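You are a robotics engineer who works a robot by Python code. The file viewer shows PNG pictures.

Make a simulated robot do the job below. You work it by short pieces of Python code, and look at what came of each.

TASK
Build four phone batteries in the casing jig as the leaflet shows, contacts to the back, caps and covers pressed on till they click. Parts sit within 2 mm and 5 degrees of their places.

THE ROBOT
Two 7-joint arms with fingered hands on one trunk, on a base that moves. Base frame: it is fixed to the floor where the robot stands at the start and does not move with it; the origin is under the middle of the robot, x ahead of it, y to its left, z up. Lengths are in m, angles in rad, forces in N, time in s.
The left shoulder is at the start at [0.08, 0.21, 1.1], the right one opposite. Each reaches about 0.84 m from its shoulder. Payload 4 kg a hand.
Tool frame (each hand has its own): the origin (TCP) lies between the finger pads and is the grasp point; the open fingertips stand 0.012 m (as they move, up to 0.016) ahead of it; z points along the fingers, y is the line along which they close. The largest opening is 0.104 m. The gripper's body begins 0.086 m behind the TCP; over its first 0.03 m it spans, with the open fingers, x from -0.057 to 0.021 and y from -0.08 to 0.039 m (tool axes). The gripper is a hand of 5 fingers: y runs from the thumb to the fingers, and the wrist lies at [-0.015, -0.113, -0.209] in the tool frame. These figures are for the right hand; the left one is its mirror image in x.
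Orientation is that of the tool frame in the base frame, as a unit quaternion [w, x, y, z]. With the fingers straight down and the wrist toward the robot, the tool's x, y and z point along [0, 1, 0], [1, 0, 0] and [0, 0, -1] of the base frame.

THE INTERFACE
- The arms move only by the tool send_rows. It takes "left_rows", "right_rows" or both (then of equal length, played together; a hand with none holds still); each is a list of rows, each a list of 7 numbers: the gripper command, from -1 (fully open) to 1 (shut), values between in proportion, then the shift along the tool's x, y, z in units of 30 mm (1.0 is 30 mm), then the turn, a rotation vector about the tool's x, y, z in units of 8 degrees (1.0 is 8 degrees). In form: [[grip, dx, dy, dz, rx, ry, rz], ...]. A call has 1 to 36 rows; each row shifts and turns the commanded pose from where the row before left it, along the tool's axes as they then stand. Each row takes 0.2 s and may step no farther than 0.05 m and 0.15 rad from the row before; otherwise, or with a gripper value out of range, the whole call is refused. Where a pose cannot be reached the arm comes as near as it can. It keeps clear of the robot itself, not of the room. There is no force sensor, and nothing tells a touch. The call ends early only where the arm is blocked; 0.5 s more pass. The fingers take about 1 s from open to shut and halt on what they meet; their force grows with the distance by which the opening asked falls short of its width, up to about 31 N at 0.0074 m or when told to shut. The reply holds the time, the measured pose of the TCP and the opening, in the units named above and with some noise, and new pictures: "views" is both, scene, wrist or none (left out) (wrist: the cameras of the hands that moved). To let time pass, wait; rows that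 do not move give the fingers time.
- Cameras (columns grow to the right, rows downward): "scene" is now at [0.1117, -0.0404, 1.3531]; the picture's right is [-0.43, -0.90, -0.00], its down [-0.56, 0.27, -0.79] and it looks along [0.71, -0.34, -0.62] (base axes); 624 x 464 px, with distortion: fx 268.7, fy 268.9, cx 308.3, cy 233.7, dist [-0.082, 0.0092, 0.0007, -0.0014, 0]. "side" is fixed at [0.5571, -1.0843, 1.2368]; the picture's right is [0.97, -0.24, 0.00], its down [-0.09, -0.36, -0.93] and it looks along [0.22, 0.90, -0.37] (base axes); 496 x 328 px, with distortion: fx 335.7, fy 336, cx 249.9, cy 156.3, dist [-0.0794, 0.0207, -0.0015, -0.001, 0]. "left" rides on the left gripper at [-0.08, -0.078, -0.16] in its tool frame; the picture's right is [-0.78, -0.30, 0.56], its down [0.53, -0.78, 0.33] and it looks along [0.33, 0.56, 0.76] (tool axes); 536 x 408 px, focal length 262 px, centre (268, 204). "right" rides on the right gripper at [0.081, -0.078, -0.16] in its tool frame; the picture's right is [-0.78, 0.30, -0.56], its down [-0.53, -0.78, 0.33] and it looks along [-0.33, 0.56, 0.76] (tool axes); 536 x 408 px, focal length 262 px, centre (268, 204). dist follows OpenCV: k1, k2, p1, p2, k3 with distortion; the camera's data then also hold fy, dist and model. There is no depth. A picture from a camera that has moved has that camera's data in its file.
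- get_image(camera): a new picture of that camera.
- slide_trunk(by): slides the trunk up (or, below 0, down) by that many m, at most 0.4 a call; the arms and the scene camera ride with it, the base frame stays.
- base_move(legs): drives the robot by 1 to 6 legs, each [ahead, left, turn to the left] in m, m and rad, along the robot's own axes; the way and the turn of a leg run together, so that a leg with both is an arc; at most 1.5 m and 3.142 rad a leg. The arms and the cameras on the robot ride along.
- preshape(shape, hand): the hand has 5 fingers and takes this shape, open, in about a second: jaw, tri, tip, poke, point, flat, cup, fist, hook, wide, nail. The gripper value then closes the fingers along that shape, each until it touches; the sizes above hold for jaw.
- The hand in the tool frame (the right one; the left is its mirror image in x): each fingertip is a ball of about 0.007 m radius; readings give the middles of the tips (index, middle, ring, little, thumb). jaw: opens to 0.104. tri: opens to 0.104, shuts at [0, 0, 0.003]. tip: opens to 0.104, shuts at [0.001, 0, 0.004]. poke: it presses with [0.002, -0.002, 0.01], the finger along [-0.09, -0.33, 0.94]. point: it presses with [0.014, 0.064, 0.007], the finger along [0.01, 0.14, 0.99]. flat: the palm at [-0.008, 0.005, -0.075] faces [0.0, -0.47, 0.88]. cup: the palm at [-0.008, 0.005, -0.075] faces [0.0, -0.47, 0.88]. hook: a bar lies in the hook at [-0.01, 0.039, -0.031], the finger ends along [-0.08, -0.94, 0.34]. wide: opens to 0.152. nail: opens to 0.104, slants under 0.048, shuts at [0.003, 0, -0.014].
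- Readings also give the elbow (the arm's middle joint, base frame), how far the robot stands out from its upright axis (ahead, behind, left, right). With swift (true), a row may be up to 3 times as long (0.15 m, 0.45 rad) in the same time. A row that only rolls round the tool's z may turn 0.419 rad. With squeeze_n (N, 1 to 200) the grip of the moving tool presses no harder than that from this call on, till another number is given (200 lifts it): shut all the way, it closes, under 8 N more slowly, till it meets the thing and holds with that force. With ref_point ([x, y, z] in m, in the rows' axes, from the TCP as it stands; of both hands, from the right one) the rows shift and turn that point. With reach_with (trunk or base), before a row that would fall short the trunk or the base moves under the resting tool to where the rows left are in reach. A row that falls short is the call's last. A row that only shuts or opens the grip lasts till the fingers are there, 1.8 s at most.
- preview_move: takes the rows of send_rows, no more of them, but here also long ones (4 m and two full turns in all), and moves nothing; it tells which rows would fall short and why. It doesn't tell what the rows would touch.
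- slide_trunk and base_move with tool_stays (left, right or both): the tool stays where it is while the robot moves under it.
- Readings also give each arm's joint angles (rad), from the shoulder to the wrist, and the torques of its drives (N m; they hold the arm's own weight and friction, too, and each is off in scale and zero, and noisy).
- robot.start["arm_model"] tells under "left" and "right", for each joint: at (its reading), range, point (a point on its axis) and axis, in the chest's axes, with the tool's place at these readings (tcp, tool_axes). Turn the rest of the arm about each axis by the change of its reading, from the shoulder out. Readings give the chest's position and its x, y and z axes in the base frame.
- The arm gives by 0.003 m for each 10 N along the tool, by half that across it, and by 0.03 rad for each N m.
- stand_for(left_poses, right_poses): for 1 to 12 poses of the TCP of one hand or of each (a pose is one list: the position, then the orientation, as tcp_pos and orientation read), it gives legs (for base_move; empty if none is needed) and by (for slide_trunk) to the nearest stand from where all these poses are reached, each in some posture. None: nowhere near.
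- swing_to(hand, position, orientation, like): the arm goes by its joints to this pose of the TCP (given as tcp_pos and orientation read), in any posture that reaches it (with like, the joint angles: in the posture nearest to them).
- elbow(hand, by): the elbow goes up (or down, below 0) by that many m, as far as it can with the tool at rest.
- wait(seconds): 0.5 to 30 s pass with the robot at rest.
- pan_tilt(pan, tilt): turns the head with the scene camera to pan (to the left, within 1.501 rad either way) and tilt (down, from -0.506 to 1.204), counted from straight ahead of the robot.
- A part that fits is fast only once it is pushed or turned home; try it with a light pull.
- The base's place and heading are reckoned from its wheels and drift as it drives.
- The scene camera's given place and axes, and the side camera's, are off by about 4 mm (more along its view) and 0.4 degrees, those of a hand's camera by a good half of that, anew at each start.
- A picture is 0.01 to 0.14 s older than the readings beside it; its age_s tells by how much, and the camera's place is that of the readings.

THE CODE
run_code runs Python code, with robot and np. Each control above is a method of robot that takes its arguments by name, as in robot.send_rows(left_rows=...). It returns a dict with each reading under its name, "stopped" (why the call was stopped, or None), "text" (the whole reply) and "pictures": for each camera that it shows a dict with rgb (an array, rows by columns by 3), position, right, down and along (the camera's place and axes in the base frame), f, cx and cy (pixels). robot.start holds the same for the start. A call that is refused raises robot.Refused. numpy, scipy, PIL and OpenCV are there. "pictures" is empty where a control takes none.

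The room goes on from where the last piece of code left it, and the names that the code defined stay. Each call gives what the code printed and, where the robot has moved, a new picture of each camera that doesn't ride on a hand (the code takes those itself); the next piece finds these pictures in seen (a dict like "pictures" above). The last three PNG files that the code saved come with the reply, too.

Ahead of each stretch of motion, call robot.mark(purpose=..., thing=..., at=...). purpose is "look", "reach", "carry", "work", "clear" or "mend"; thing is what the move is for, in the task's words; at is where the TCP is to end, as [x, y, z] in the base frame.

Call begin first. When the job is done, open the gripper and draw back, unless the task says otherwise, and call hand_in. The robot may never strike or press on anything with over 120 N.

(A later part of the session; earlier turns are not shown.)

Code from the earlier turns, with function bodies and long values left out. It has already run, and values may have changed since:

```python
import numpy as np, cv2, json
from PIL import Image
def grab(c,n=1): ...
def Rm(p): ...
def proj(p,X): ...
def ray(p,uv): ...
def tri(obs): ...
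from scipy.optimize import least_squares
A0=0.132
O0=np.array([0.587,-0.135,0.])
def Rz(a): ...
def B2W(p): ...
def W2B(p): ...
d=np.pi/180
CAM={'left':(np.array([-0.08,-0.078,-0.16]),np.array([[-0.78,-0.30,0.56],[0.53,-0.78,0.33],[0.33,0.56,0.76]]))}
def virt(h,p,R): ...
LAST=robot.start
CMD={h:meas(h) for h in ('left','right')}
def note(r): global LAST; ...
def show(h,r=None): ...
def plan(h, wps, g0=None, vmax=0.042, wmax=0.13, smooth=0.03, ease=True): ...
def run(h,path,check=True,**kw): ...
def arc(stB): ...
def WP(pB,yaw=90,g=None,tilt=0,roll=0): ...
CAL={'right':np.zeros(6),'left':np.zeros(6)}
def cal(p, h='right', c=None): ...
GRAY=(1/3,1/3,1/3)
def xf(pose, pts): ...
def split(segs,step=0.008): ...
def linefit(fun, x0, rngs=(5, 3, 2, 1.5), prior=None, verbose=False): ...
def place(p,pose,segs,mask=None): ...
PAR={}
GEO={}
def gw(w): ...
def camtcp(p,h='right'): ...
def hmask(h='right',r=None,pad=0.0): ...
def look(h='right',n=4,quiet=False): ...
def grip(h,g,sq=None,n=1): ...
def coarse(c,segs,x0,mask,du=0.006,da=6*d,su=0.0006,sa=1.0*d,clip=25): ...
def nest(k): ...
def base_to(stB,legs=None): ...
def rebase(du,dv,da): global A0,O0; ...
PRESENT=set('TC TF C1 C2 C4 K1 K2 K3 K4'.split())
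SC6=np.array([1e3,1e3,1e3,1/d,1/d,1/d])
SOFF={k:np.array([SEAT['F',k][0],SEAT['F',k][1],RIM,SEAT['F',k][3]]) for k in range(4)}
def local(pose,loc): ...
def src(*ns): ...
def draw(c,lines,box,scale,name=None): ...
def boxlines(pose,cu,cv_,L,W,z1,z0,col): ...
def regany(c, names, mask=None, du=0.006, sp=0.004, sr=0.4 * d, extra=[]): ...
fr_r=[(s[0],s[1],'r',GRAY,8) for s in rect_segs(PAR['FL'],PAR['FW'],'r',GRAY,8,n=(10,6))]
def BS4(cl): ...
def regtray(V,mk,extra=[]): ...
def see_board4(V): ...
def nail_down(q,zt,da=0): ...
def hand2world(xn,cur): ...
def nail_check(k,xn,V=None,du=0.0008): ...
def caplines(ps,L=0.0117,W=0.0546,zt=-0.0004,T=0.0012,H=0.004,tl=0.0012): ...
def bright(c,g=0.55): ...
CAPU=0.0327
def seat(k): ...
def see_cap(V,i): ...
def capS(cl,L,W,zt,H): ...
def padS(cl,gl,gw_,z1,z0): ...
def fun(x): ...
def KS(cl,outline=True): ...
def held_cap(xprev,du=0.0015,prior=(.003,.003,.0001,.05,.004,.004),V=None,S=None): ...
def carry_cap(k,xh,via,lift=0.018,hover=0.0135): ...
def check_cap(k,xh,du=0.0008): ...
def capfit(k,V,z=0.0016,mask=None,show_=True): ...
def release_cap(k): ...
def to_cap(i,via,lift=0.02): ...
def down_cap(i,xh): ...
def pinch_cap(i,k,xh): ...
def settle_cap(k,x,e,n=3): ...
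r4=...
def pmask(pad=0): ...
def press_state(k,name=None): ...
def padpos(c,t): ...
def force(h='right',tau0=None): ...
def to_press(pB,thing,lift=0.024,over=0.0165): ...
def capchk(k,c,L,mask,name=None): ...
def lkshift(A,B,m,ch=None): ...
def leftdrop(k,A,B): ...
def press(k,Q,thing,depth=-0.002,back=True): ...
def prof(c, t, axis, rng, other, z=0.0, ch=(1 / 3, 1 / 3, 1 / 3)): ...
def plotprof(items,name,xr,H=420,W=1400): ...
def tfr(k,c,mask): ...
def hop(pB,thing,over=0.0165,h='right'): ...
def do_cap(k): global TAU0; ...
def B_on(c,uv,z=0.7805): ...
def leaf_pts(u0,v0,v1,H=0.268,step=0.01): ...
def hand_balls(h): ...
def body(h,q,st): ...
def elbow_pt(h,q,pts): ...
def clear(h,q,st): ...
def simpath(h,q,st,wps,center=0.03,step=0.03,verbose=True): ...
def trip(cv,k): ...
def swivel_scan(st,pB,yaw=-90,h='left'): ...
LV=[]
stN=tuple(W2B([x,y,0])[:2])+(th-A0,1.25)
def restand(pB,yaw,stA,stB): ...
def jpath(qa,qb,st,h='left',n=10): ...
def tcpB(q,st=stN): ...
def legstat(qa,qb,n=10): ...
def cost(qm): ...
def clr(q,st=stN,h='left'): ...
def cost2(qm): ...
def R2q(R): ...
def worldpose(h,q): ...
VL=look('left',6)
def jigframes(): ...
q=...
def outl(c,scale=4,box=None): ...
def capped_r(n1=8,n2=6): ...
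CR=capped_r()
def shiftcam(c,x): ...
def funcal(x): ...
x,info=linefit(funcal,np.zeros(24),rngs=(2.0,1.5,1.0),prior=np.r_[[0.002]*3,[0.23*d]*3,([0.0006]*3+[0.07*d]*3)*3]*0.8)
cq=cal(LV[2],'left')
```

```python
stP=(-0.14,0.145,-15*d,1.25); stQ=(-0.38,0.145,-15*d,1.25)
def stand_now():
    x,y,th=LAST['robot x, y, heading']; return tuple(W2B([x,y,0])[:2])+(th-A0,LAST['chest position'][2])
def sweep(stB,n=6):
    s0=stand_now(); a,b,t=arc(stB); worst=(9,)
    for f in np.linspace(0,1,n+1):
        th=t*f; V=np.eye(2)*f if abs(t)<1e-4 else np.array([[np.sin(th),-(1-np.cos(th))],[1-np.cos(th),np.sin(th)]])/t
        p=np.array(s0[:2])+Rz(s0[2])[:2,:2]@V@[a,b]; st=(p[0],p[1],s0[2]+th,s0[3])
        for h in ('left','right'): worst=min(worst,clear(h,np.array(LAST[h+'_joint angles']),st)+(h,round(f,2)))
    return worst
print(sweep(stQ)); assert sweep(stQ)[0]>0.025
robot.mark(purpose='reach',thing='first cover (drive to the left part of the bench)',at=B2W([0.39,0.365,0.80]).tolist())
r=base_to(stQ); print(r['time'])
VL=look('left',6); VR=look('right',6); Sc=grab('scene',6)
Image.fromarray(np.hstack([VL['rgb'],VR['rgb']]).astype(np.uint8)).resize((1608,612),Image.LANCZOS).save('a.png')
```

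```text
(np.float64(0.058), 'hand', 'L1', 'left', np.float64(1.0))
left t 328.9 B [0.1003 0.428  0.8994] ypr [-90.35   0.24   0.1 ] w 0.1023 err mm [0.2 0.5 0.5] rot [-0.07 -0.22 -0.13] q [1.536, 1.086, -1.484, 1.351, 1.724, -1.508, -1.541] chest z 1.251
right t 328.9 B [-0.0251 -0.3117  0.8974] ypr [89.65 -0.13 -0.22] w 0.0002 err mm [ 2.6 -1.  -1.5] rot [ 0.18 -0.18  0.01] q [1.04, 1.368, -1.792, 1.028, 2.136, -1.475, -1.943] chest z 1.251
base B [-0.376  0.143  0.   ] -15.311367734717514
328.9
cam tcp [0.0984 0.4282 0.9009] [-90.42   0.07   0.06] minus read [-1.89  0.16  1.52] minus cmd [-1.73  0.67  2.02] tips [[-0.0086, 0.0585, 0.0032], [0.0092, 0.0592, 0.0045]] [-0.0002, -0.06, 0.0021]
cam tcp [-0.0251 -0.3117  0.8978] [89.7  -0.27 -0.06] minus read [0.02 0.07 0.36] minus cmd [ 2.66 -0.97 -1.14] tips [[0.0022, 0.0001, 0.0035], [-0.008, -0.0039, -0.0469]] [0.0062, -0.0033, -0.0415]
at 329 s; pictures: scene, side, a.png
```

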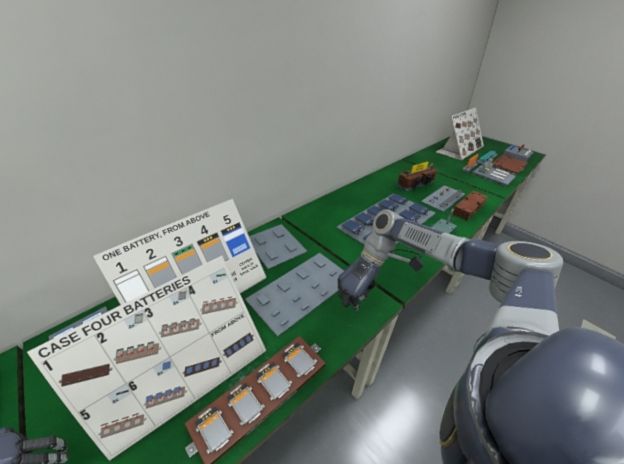

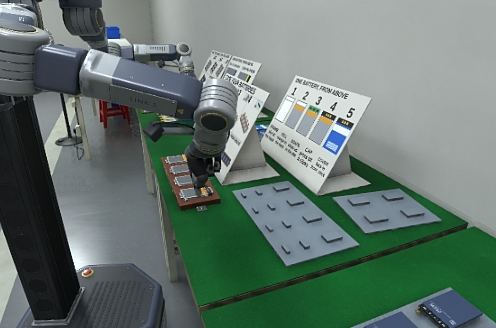

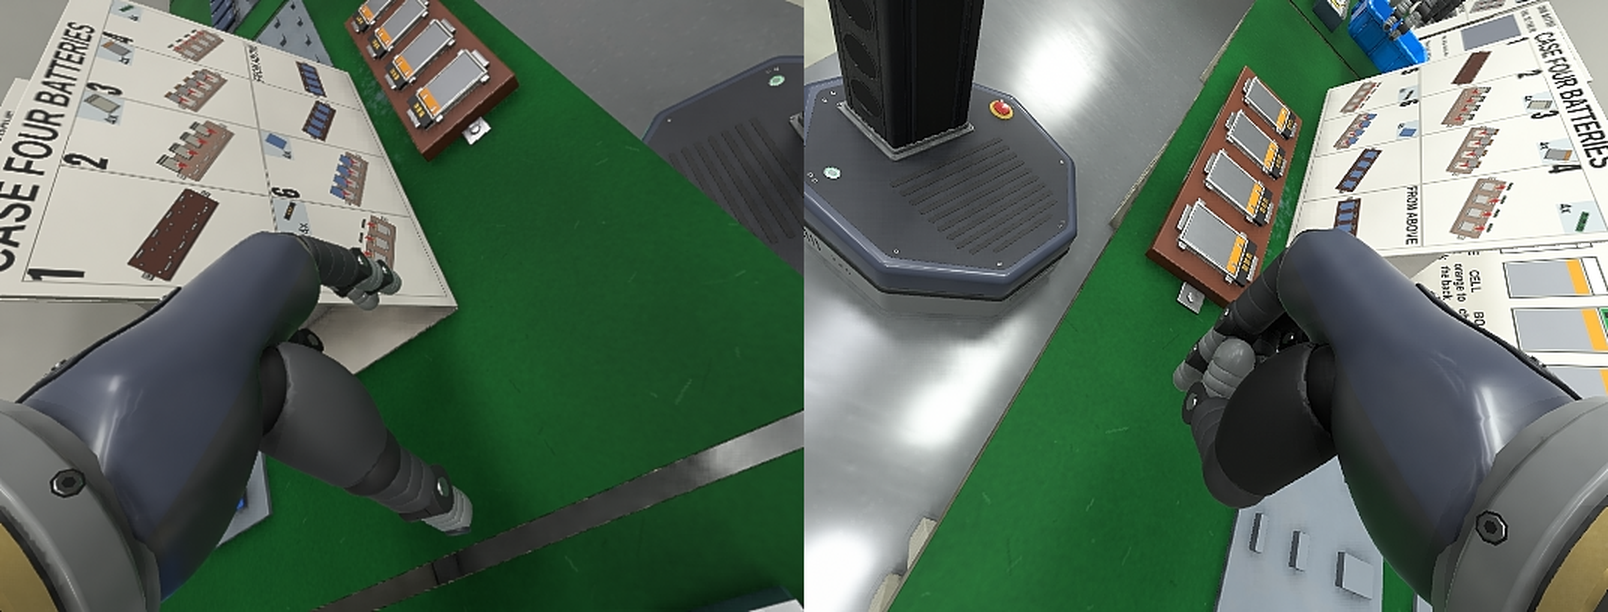

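```python
def jig_all():
    segs=[]
    for pose,S in [(nest(k)+SOFF[k],CR) for k in range(4) if not COVERED[k]]+[GEO['J'](PAR)]:
        A=W2B(xf(pose,[s[0] for s in S])); B=W2B(xf(pose,[s[1] for s in S])); segs+=[(A[i],B[i])+tuple(s[2:]) for i,s in enumerate(S)]
    return segs
COVERED=[False]*4
def regjig(V,h,mask,du=0.012,da=1.5*d):
    c=cal(V,h); segs=jig_all(); cen=np.mean([s[0] for s in segs],0); segs=[(s[0]-cen,s[1]-cen)+tuple(s[2:]) for s in segs]
    x1=coarse(c,segs,np.r_[cen,0],mask,du,da,su=0.0008,sa=0.3*d) if du else np.r_[cen,0]
    x,info=linefit(lambda x:place(c,x,segs,mask),x1,rngs=(1.5,1.2,1.0),prior=np.array([.01,.01,.001,.05]))
    t=x[:3]-Rz(x[3])@cen; print(h,'jig shift',((x[:3]-cen)*1e3).round(2),'turn',round(x[3]/d,2),info['n'],'/',info['N'],info['rms']); return (t[0],t[1],x[3]),info
rb,inf=regjig(VR,'right',pmask(2)); rebase(*rb)
regjig(VR,'right',pmask(2),du=0); regjig(VL,'left',hmask('left',pad=0.002),du=0.003,da=0.3*d)
print(stand_now()); show('left'); show('right')
Image.fromarray(np.hstack([outl(cal(VR),5,(220,30,350,210)),outl(cal(VL,'left'),5,(220,0,350,180))])).save('a.png')
cq=cal(VL,'left'); print('leaflet corner',B_on(cq,np.array([458,308])/1.5),'tray corner',B_on(cq,np.array([271,515])/1.5,0.7865))
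```

```text
right jig shift [ 4.79 -0.77 -1.69] turn 0.04 214 / 240 0.184
right jig shift [ 0.    0.   -1.69] turn -0.0 214 / 240 0.184
left jig shift [-3.81 -1.72  0.15] turn 0.12 159 / 240 0.26
(np.float64(-0.3802132461537313), np.float64(0.14405156462882082), np.float64(-0.2678516626092295), 1.251)
left t 328.9 B [0.0958 0.4287 0.8994] ypr [-90.39   0.24   0.1 ] w 0.1023 err mm [0.2 0.5 0.5] rot [-0.07 -0.22 -0.13] q [1.536, 1.086, -1.484, 1.351, 1.724, -1.508, -1.541] chest z 1.251
right t 328.9 B [-0.0301 -0.3109  0.8974] ypr [89.61 -0.13 -0.22] w 0.0002 err mm [ 2.6 -1.  -1.5] rot [ 0.18 -0.18  0.01] q [1.04, 1.368, -1.792, 1.028, 2.136, -1.475, -1.943] chest z 1.251
leaflet corner [0.086 0.339 0.78 ] tray corner [0.331 0.419 0.786]
at 329 s; pictures: a.png
```

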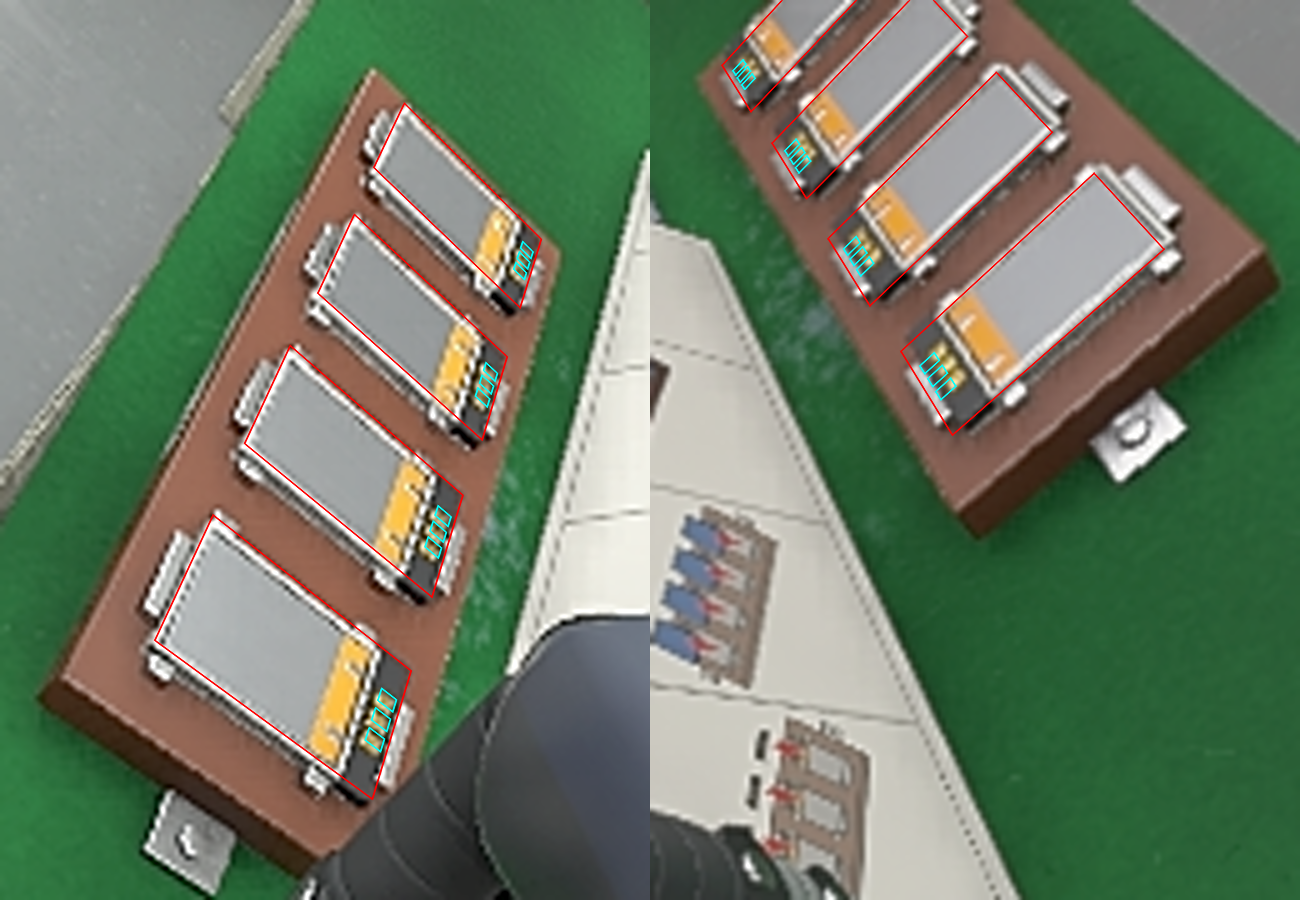

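```python
run('left',plan('left',[WP([0.097,0.442,0.87],-90,gw(0.064))]))
grip('left',gw(0.064))
robot.mark(purpose='look',thing='cover tray and the leaflets beside it',at=CMD['left'][0].tolist())
r=note(robot.pan_tilt(pan=0.5,tilt=0.72))
ScQ=grab('scene',8); ScQ['B']=(O0.copy(),A0); VL=look('left',8)
Vr=r4[0]; print(Vr['tips'][[0,1,4]],VL['tips'][[0,1,4]])
A=bright(Vr,0.55)['rgb']; B=bright(VL,0.55)['rgb'][:,::-1]
def edges(im): g=cv2.GaussianBlur(im.astype(np.float32),(0,0),0.8); return np.sqrt((cv2.Sobel(g,cv2.CV_32F,1,0)**2+cv2.Sobel(g,cv2.CV_32F,0,1)**2).sum(2))
Image.fromarray(np.hstack([cv2.resize(np.ascontiguousarray(q[130:350,210:420]).astype(np.uint8),None,fx=4,fy=4,interpolation=cv2.INTER_CUBIC) for q in (A,B)])).save('a.png')
Image.fromarray(ScQ['rgb']).resize((1560,1160),Image.LANCZOS).save('b.png')
```

```text
left t 330.3 B [0.0969 0.4418 0.8707] ypr [-90.39   0.24   0.1 ] w 0.0621 err mm [-0.1 -0.2  0.7] rot [ 0.1  -0.24 -0.39] q [1.532, 1.044, -1.497, 1.271, 1.693, -1.494, -1.625] chest z 1.2501
left t 330.6 B [0.097  0.4418 0.8707] ypr [-90.39   0.24   0.1 ] w 0.0623 err mm [ 0.  -0.2  0.7] rot [ 0.1  -0.24 -0.39] q [1.532, 1.044, -1.497, 1.271, 1.693, -1.494, -1.625] chest z 1.2501
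cam tcp [0.0961 0.4435 0.8715] [-90.36   0.18  -0.06] minus read [-0.84  1.58  0.94] minus cmd [-0.88  1.48  1.54] tips [[-0.0087, 0.0385, 0.0045], [0.0088, 0.0379, 0.0037]] [0.0002, -0.0398, 0.0033]
[[ 0.0089  0.0386  0.0044]
 [-0.0088  0.0373  0.0038]
 [-0.0004 -0.0394  0.0031]] [[-0.0087  0.0385  0.0045]
 [ 0.0088  0.0379  0.0037]
 [ 0.0002 -0.0398  0.0033]]
at 332 s; pictures: scene, side, a.png, b.png
```

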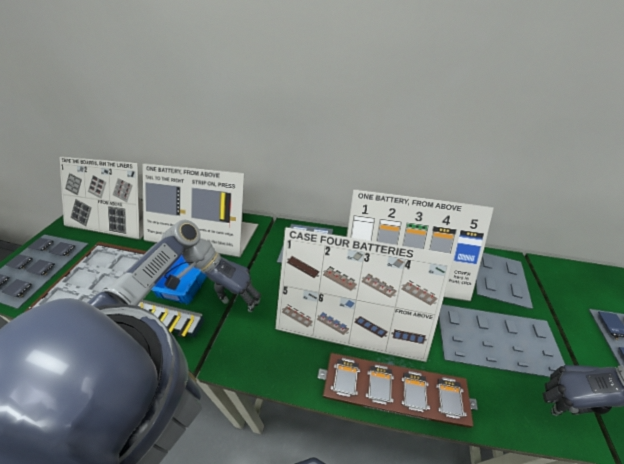

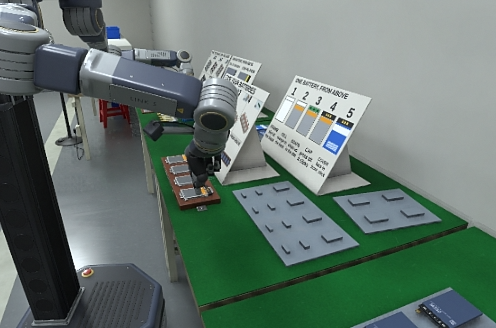

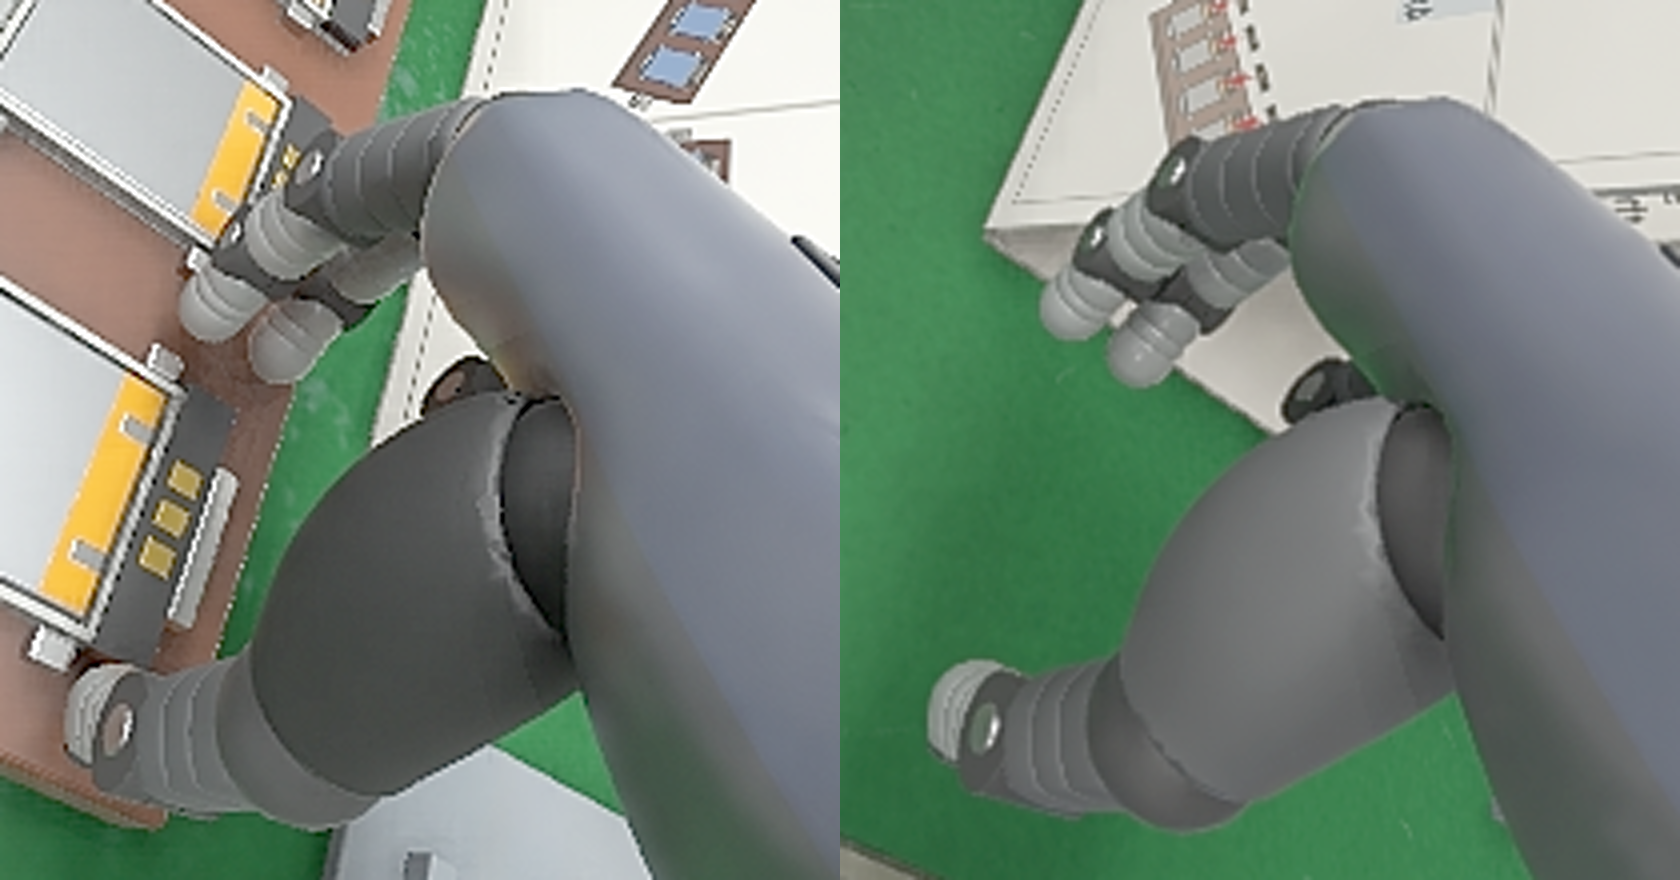

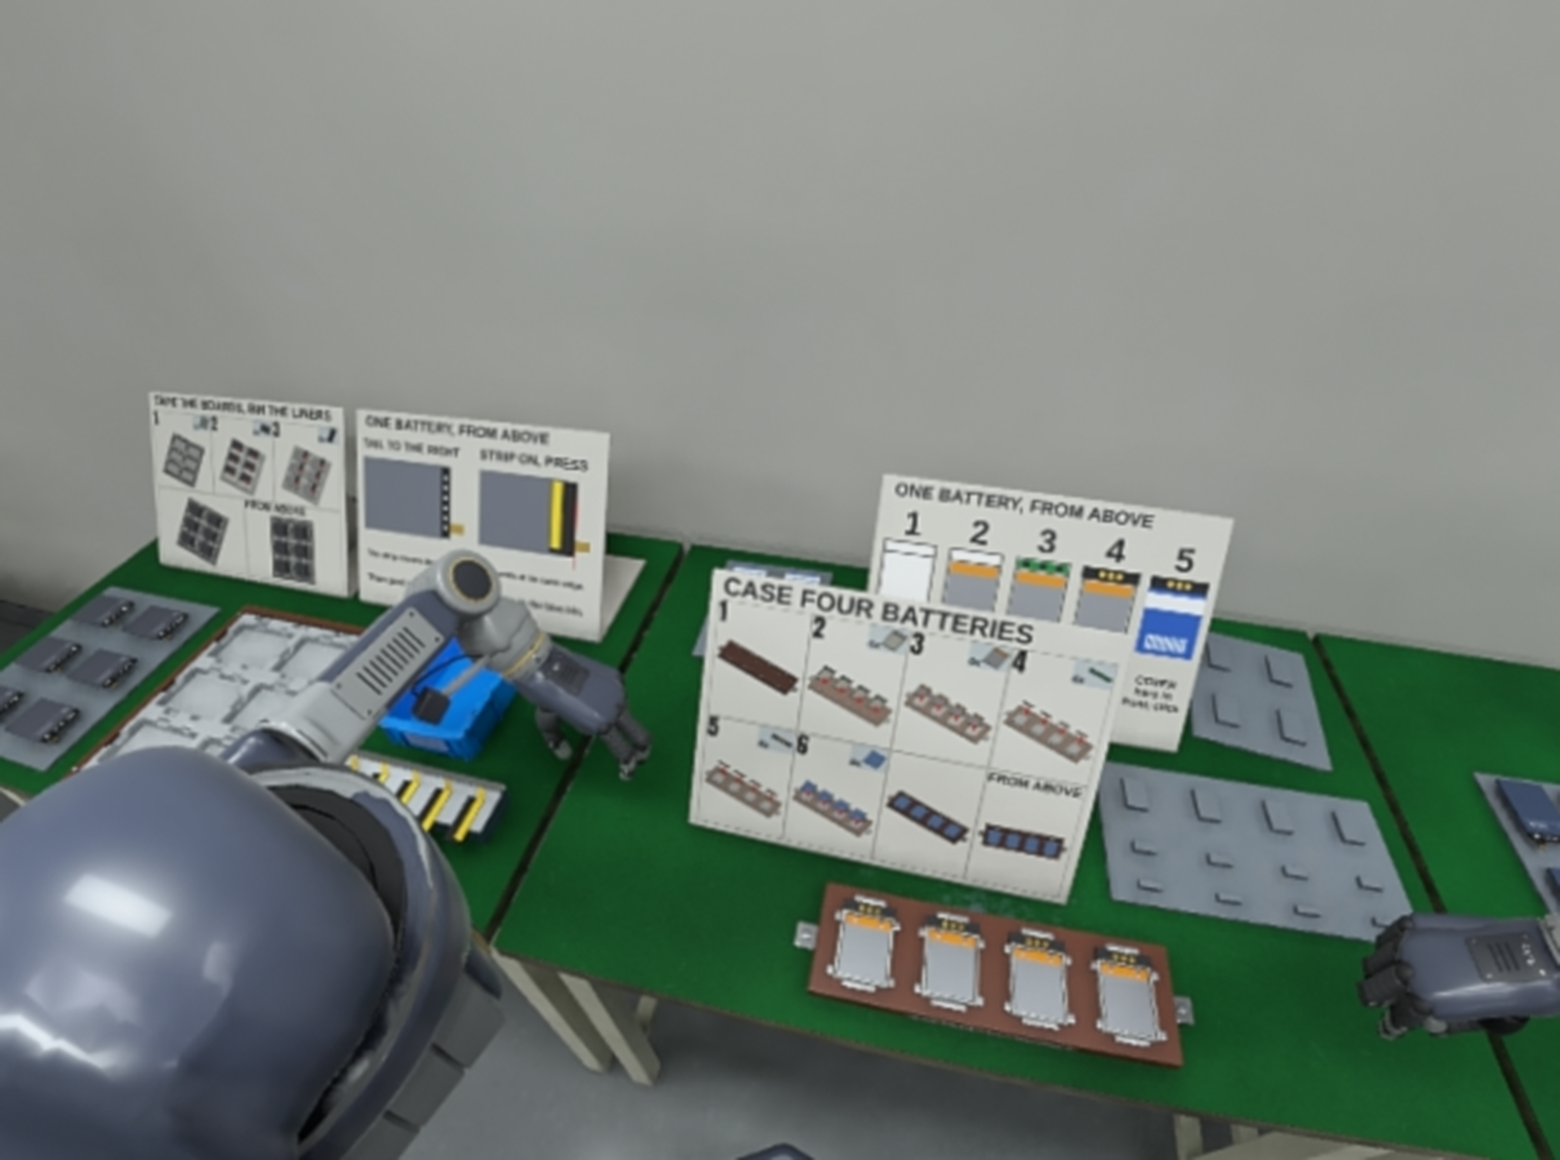

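```python
cRt=cal(virt('right',np.zeros(3),np.eye(3)),'right')
Ar=Vr['rgb']; Bl=np.ascontiguousarray(VL['rgb'][:,::-1])
def gm(im):
    g=np.log(cv2.GaussianBlur(im.astype(np.float32),(0,0),0.9)+12); return np.sqrt(np.sqrt((cv2.Sobel(g,cv2.CV_32F,1,0)**2+cv2.Sobel(g,cv2.CV_32F,0,1)**2).sum(2)))
Ga,Gb=gm(Ar),gm(Bl)
feat=[('itip',(208,312),(228,312),0.0089,9,0.8),('mtip',(278,354),(297,358),-0.0088,9,0.8),('dip',(235,236),(257,236),0.017,5,0.7),('pip',(312,166),(335,168),0.019,7,0.5),('tip',(118,723),(145,725),0.009,8,0.7),
      ('tbase',(540,403),(577,405),0.016,9,0.4),('tjun',(566,638),(605,638),0.016,10,0.4),('palmtop',(560,95),(588,101),0.0,14,0.6)]
feat=[(n,np.array(a)/4+[210,130]-0.375,np.array(b)/4+[210,130]-0.375,x_,r_,s_) for n,a,b,x_,r_,s_ in feat]+[('screw',np.array([458.,352]),np.array([535-45.,323]),0.02,10,0.8)]
Image.fromarray(np.hstack([Ar,Bl]).astype(np.uint8)).resize((1608,612),Image.LANCZOS).save('a.png')
FE=[]
for n,a,b,x_,r_,s_ in feat:
    a=np.round(a).astype(int); b0=np.round(b).astype(int); T=Ga[a[1]-r_:a[1]+r_+1,a[0]-r_:a[0]+r_+1]; W=Gb[b0[1]-r_-4:b0[1]+r_+5,b0[0]-r_-4:b0[0]+r_+5]
    M=cv2.matchTemplate(W,T,cv2.TM_CCOEFF_NORMED); M=cv2.resize(M,None,fx=9,fy=9,interpolation=cv2.INTER_CUBIC); j=np.unravel_index(M.argmax(),M.shape); bb=b0+(np.array(j[::-1])-40)/9
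    v=ray(cRt,a)[0]; X=cRt['position']+v*(x_-cRt['position'][0])/v[0]; print(n,a,(bb-a).round(2),round(float(M.max()),2),X.round(3),round(np.linalg.norm(X-cRt['position']),3)); FE.append((n,X*[-1,1,1],np.array([535-bb[0],bb[1]]),s_,float(M.max())))
print(VL['cx'],VL['cy'],Vr['cx'],CAM)
```

```text
itip [262 208] [ 4.78 -0.11] 0.82 [0.009 0.037 0.005] 0.211
mtip [279 218] [4.67 0.78] 0.79 [-0.009  0.038  0.005] 0.218
dip [268 189] [5.67 0.56] 0.82 [ 0.017  0.043 -0.012] 0.199
pip [288 171] [5.89 1.78] 0.62 [ 0.019  0.044 -0.038] 0.181
tip [239 310] [ 6.78 -0.33] 0.89 [ 0.009 -0.046 -0.018] 0.16
tbase [345 230] [8.67 2.  ] 0.78 [ 0.016 -0.02  -0.096] 0.105
tjun [351 289] [ 8.56 -0.44] 0.8 [ 0.016 -0.044 -0.102] 0.09
palmtop [350 153] [7.   2.33] 0.9 [ 0.     0.054 -0.074] 0.174
screw [458 352] [ 32.56 -30.33] 0.53 [ 0.02  -0.06  -0.133] 0.066
268.0 204.0 268.0 {'left': (array([-0.0805, -0.078 , -0.16  ]), array([[-0.77602635, -0.29599174,  0.55693086],
       [ 0.53431738, -0.77769905,  0.33119349],
       [ 0.33509406,  0.55459272,  0.76166849]])), 'right': (array([ 0.0805, -0.078 , -0.16  ]), array([[-0.77609043,  0.29580545, -0.55694056],
       [-0.53480529, -0.77671494,  0.33271189],
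       [-0.33416606,  0.55606927,  0.76099935]]))}
at 332 s; pictures: a.png
```

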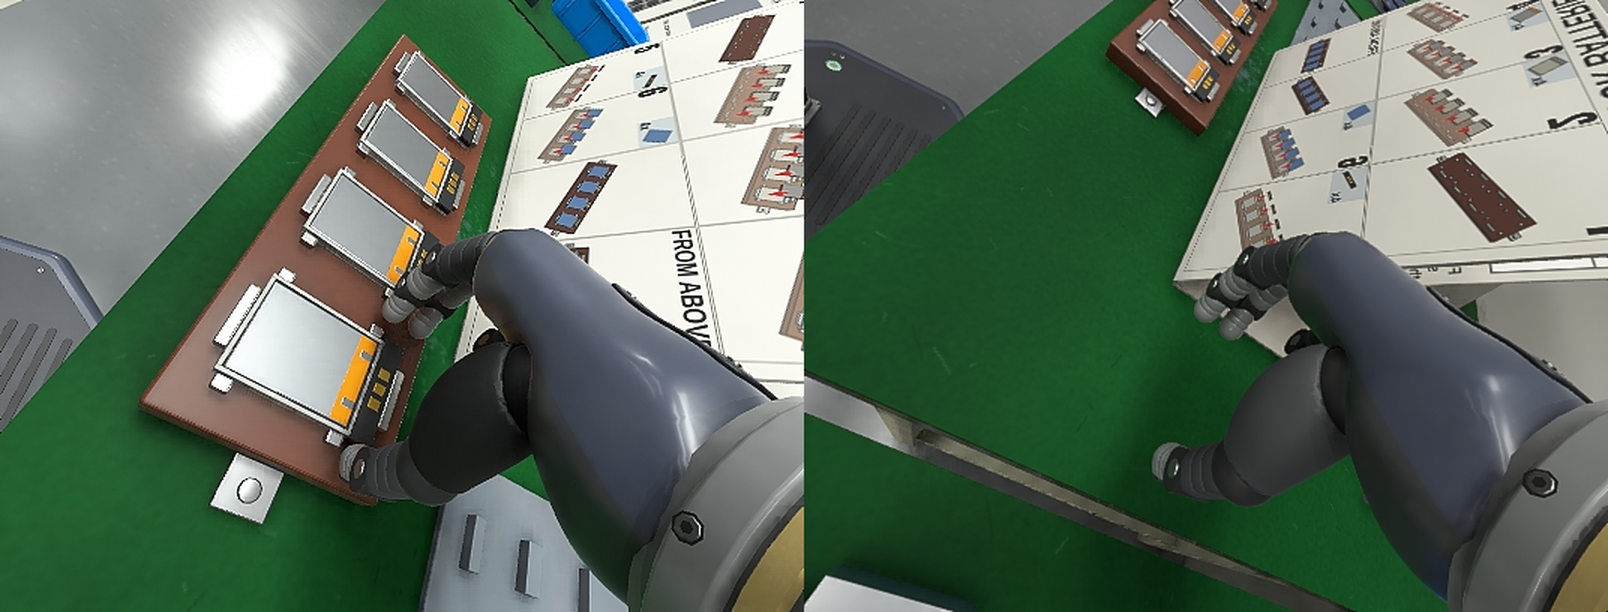

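```python
FE=[f for f in FE if f[0]!='screw']
# the first three views belong to the bench frame before the last re-registration: move them along
def moved(V_,rb_):
    du,dv,da=rb_; A_old=A0-da; O_old=O0-Rz(A_old)@[du,dv,0]; M=Rz(da); q=dict(V_); q['position']=M@(V_['position']-O_old)+O0
    for k in ('right','down','along'): q[k]=M@V_[k]
    return q
LV2=[moved(V_,rb) for V_ in LV]; VL['mask']=hmask('left',pad=0.004); LV2.append(VL)
def worldshift(c,s):
    q=dict(c); q['position']=c['position']+Rz(A0)@s[:3]; return q
obsL=[]
for j,V_ in enumerate(LV2):
    c=cal(shiftcam(V_,x[6+6*j:12+6*j]),'left',x[:6]) if j<3 else cal(V_,'left',x[:6]); segs=[(W2B(a),W2B(b))+tuple(s[2:]) for k in range(4) for a,b,s in zip(xf(nest(k)+SOFF[k],[s[0] for s in CR]),xf(nest(k)+SOFF[k],[s[1] for s in CR]),CR)]
    x0_=np.zeros(4) if j<3 else np.array([-0.0038,-0.0017,0,0])
    y,inf=linefit(lambda y:place(c,y,segs,V_['mask']),x0_,rngs=(1.5,1.0),prior=np.array([.003,.003,.002,.01])); print((y*SC6[:4]).round(2),inf['n'],inf['rms'])
    obsL.append((np.array([B2W((segs[i][0]+segs[i][1])/2) for i,o in inf['ob']]),np.array([o[0] for i,o in inf['ob']]),np.array([o[1] for i,o in inf['ob']])))
def resL(z):
    r=[]; ch=cal(virt('left',np.zeros(3),np.eye(3)),'left',z[:6])
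    for n,X,uv,s_,_ in FE: r+=list((proj(ch,X)[0]-uv)/s_)
    for j,V_ in enumerate(LV2):
        c=cal(worldshift(shiftcam(V_,z[9+6*j:15+6*j]),z[6:9]),'left',z[:6]); P,Q,N=obsL[j]; r+=list(((proj(c,P)-Q)*N).sum(1)/0.35)
    return np.r_[r,z/np.r_[[0.0025]*3,[0.25*d]*3,[0.003,0.003,0.001],([0.0008]*3+[0.08*d]*3)*4]]
s=least_squares(resL,np.r_[x[:6],np.zeros(27)],loss='soft_l1',x_scale='jac'); z=s.x; sd=np.sqrt(np.diag(np.linalg.inv(s.jac.T@s.jac)))
print('mount',(z[:6]*SC6).round(2),'sd',(sd[:6]*SC6).round(2),'world',(z[6:9]*1e3).round(2)); print((z[9:].reshape(4,6)*SC6).round(2)); print(resL(z)[:16].reshape(-1,2).round(1).tolist())
CAL['left']=z[:6].copy()
```

```text
[ 0.05 -0.06 -0.05 -0.  ] 112 0.091
[-0.    0.    0.   -0.02] 112 0.129
[-0.03  0.04  0.04  0.  ] 102 0.079
[-2.42 -2.58 -0.52  0.08] 56 0.164
mount [-3.3  -0.37  0.37 -0.35 -0.15 -0.11] sd [0.45 0.28 0.43 0.08 0.09 0.06] world [ 0.36 -1.89 -0.33]
[[-0.34 -0.11  0.23 -0.04 -0.04  0.02]
 [-0.33 -0.73  0.06 -0.03 -0.03  0.03]
 [ 0.36 -0.21 -0.41  0.04 -0.    0.02]
 [ 0.36  1.89 -0.12  0.01  0.01 -0.01]]
[[-0.2, 0.9], [0.3, -0.5], [0.6, 0.7], [0.7, -0.2], [-1.6, -1.5], [0.8, -0.5], [-3.5, 0.5], [3.6, 0.2]]
at 332 s; pictures: none, as the robot has not moved
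```

```python
for n,uv in dict(l3_br=(598,643),l3_prop=(646,560),l1_bl=(690,823),l1_br=(1068,903),l2_br=(1176,752),tray=(695,655)).items(): print(n,B_on(ScQ,np.array(uv)/2.5-0.3))
print(sweep(stP)); assert sweep(stP)[0]>0.015
robot.mark(purpose='reach',thing='first cover',at=B2W([0.39,0.365,0.80]).tolist())
r=base_to(stP); print(r['time'])
VL=look('left',6); VR=look('right',6); ScP=grab('scene',10)
Image.fromarray(np.hstack([VL['rgb'],VR['rgb']]).astype(np.uint8)).resize((1608,612),Image.LANCZOS).save('a.png')
Image.fromarray(draw(bright(ScP,0.85),[],(130,170,400,380),6)).save('b.png')
```

```text
l3_br [0.34 0.56 0.78]
l3_prop [0.538 0.562 0.78 ]
l1_bl [0.097 0.337 0.78 ]
l1_br [ 0.095 -0.089  0.78 ]
l2_br [ 0.327 -0.246  0.78 ]
tray [0.35  0.413 0.78 ]
(np.float64(0.037), 'hand', 'L1', 'left', np.float64(0.17))
left t 334.8 B [0.3308 0.4487 0.872 ] ypr [-89.59   0.23  -0.02] w 0.0623 err mm [-0.  -0.1  0.6] rot [ 0.1  -0.24 -0.39] q [1.534, 1.044, -1.497, 1.271, 1.693, -1.494, -1.625] chest z 1.2505
right t 334.8 B [ 0.2127 -0.3035  0.8992] ypr [90.42 -0.24 -0.1 ] w 0.0002 err mm [2.5 2.3 0.7] rot [ 0.07 -0.17  0.01] q [1.042, 1.368, -1.792, 1.03, 2.136, -1.475, -1.941] chest z 1.2505
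base B [-0.142  0.142  0.   ] -14.601924669400859
334.8
cam tcp [0.3291 0.4488 0.8715] [-89.72   0.11  -0.04] minus read [-1.73  0.03 -0.5 ] minus cmd [-1.77 -0.07  0.11] tips [[-0.0087, 0.0385, 0.0045], [0.0088, 0.0379, 0.0037]] [0.0002, -0.0398, 0.0033]
cam tcp [ 0.2114 -0.3055  0.899 ] [90.41 -0.17 -0.09] minus read [-1.3  -1.93 -0.25] minus cmd [1.15 0.42 0.45] tips [[0.0022, 0.0001, 0.0035], [-0.008, -0.0039, -0.0469]] [0.0062, -0.0033, -0.0415]
at 335 s; pictures: scene, side, a.png, b.png
```

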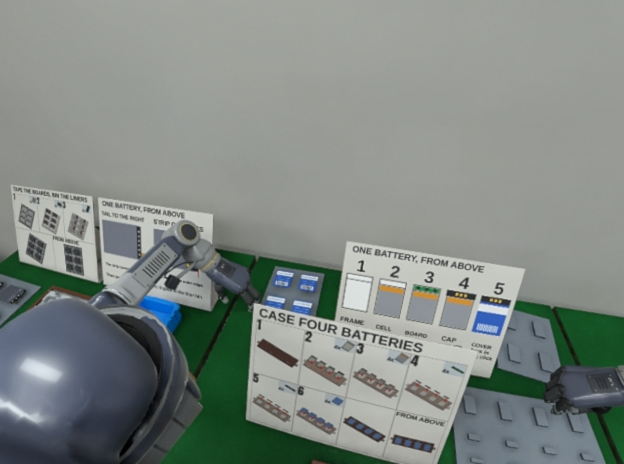

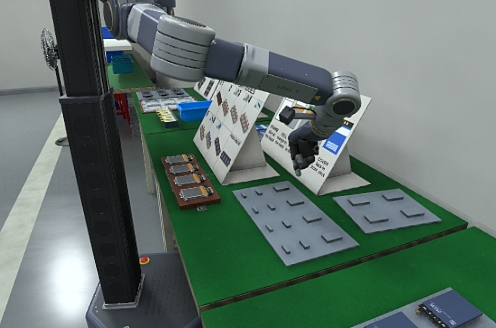

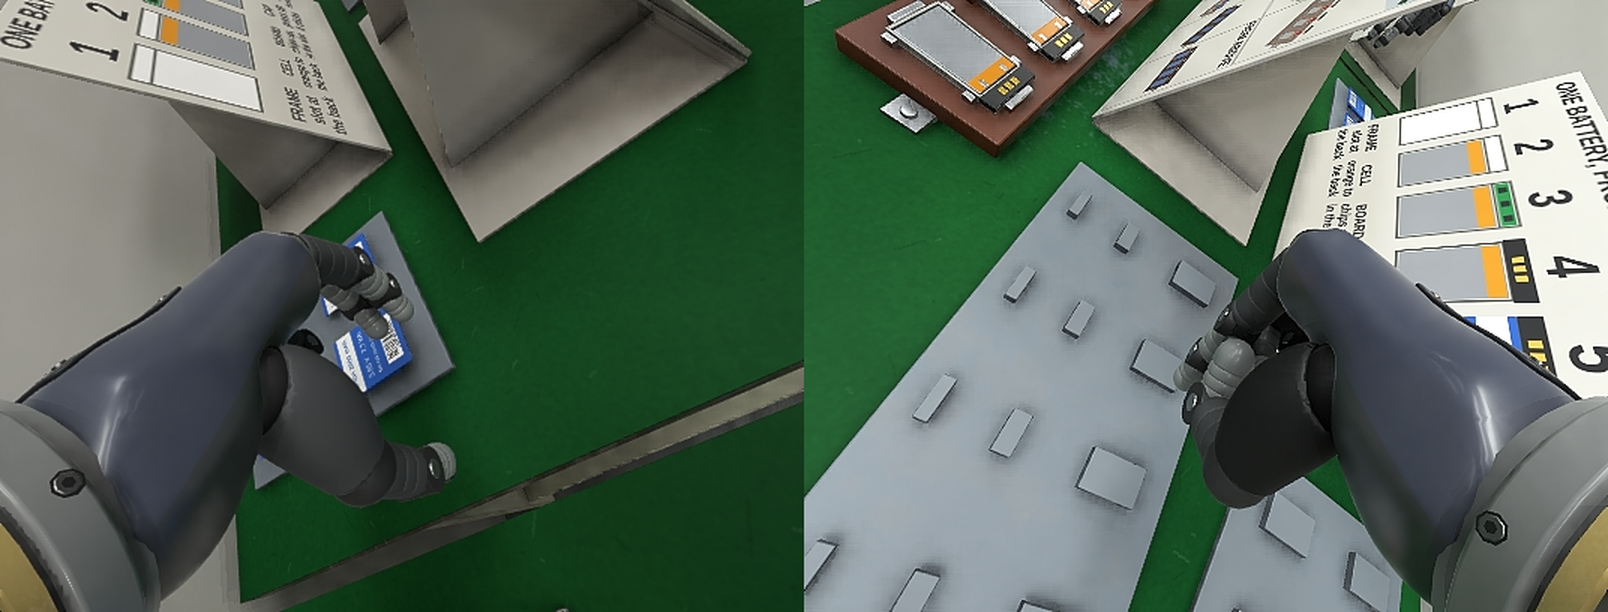

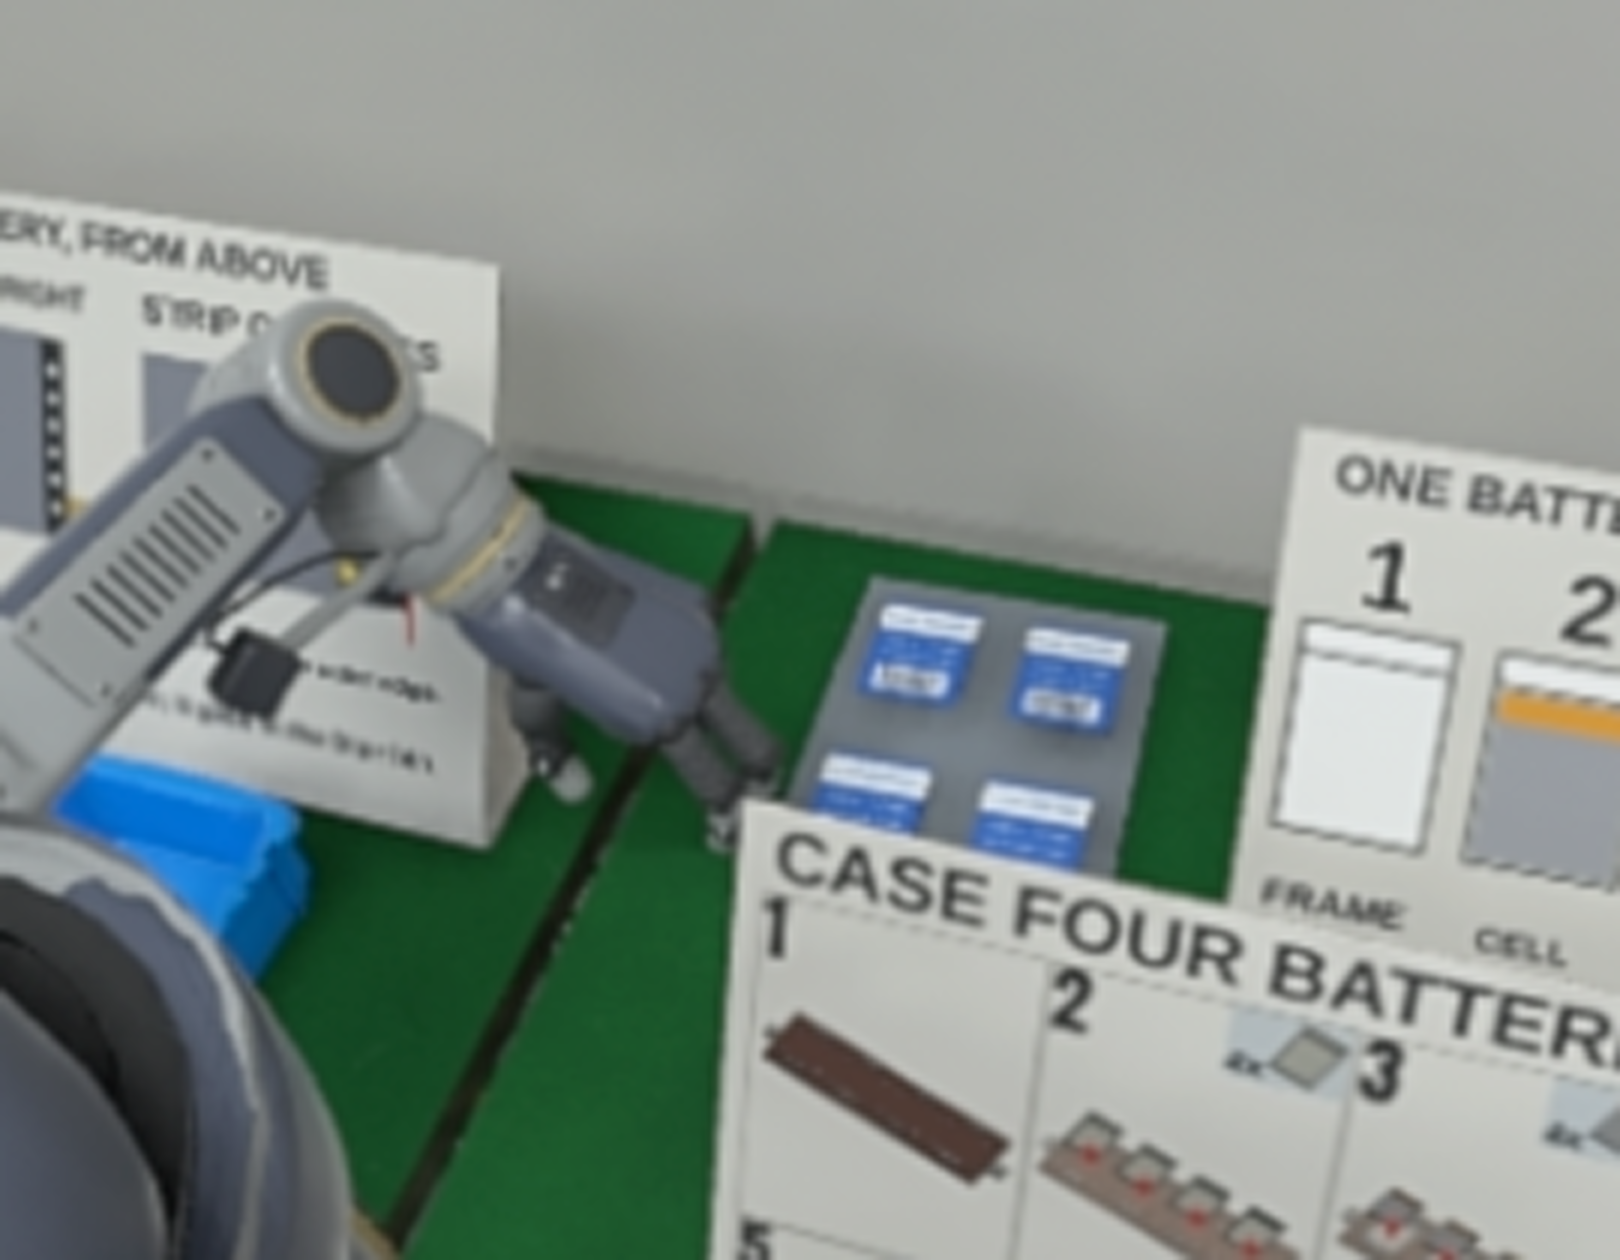

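```python
PRESENT.discard('K4')
def reg_at_P(VR):
    c=cal(VR); mask=pmask(2); segs=jig_all()
    for on in ('TC','TF'):
        pose,S=GEO[on](PAR); A=W2B(xf(pose,[s[0] for s in S])); B=W2B(xf(pose,[s[1] for s in S])); segs+=[(A[i],B[i])+tuple(s[2:]) for i,s in enumerate(S)]
    cen=np.array([0.15,-0.22,0.79]); segs=[(s[0]-cen,s[1]-cen)+tuple(s[2:]) for s in segs]
    x1=coarse(c,segs,np.r_[cen,0],mask,0.01,1.2*d,su=0.0008,sa=0.3*d)
    x,info=linefit(lambda x:place(c,x,segs,mask),x1,rngs=(1.5,1.2,1.0),prior=np.array([.01,.01,.001,.05]))
    t=x[:3]-Rz(x[3])@cen; print('bench shift',((x[:3]-cen)*1e3).round(2),'turn',round(x[3]/d,2),info['n'],info['rms']); return t[0],t[1],x[3]
rb=reg_at_P(VR); rebase(*rb); show('left'); print(stand_now())
cq=cal(VL,'left'); P15=lambda uv:np.array(uv)/1.5-0.17
print('left cam: tray',[B_on(cq,P15(uv),0.7865) for uv in ((383,210),(456,367),(256,489))],'L1 corner',B_on(cq,P15((749,59))),'L1 foot',B_on(cq,P15((480,242))),'L2 corner',B_on(cq,P15((393,153))),'table back',B_on(cq,P15((240,600))),B_on(cq,P15((217,170))))
P6=lambda uv:np.array(uv)/6+[130,170]-0.42
print('scene: tray',[B_on(ScP,P6(uv),0.7865) for uv in ((872,577),(1168,623))],'l3 br',B_on(ScP,P6((487,849))),'table back',B_on(ScP,P6((778,520))),B_on(ScP,P6((1270,606))),'seam',B_on(ScP,P6((753,516))))
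for n,cs in dict(FL=((882,601),(984,616),(961,708),(857,693)),FR=((1031,624),(1133,641),(1113,734),(1007,720)),NL=((827,755),(932,770)),NR=((985,781),(1095,797))).items(): print(n,[B_on(ScP,P6(uv),0.7955)[:2].tolist() for uv in cs])
ScQ2=moved(ScQ,rb)
for n,a,b in (('l3 top',(610,433),(499,266)),('l3 bottom',(598,643),(487,849)),('l2 top',(885,474),(1302,428)),('l1 top',(713,570),(745,798))):
    X,e=tri([(ScQ2,np.array(a)/2.5-0.3),(ScP,P6(b))]); print(n,W2B(X).round(3),e)
Sd=grab('side',6); Image.fromarray(draw(bright(Sd,0.8),[],(270,50,380,180),9)).save('a.png')
im=draw(bright(cq,0.7),[],(195,130,330,300),7); Image.fromarray(im).save('b.png')
```

```text
bench shift [-2.05 -1.3   0.06] turn 0.03 117 0.169
left t 334.8 B [0.3331 0.4499 0.872 ] ypr [-89.61   0.23  -0.02] w 0.0623 err mm [-0.  -0.1  0.6] rot [ 0.1  -0.24 -0.39] q [1.534, 1.044, -1.497, 1.271, 1.693, -1.494, -1.625] chest z 1.2505
(np.float64(-0.1397585005764482), np.float64(0.1431227539799196), np.float64(-0.25528851480621817), 1.2505)
left cam: tray [array([0.343, 0.245, 0.786]), array([0.336, 0.421, 0.786]), array([0.553, 0.427, 0.786])] L1 corner [0.087 0.34  0.78 ] L1 foot [0.28  0.338 0.78 ] L2 corner [0.311 0.18  0.78 ] table back [0.591 0.501 0.78 ] [ 0.593 -0.098  0.78 ]
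scene: tray [array([0.561, 0.425, 0.786]), array([0.568, 0.248, 0.786])] l3 br [0.34  0.558 0.78 ] table back [0.596 0.499 0.78 ] [0.6   0.194 0.78 ] seam [0.596 0.515 0.78 ]
FL [[0.538, 0.41], [0.541, 0.35], [0.476, 0.344], [0.472, 0.401]]
FR [[0.542, 0.322], [0.543, 0.264], [0.479, 0.26], [0.474, 0.317]]
NL [[0.429, 0.403], [0.434, 0.347]]
NR [[0.434, 0.318], [0.438, 0.26]]
l3 top [0.483 0.558 1.05 ] [array([0.1, 0.1]), array([-0.1, -0.1])]
l3 bottom [0.342 0.561 0.777] [array([0.3, 0.1]), array([-0.3, -0.1])]
l2 top [0.459 0.181 1.053] [array([-0.2, -0. ]), array([0.3, 0.1])]
l1 top [0.247 0.338 1.04 ] [array([0.1, 0. ]), array([-0.2, -0. ])]
at 335 s; pictures: a.png, b.png
```

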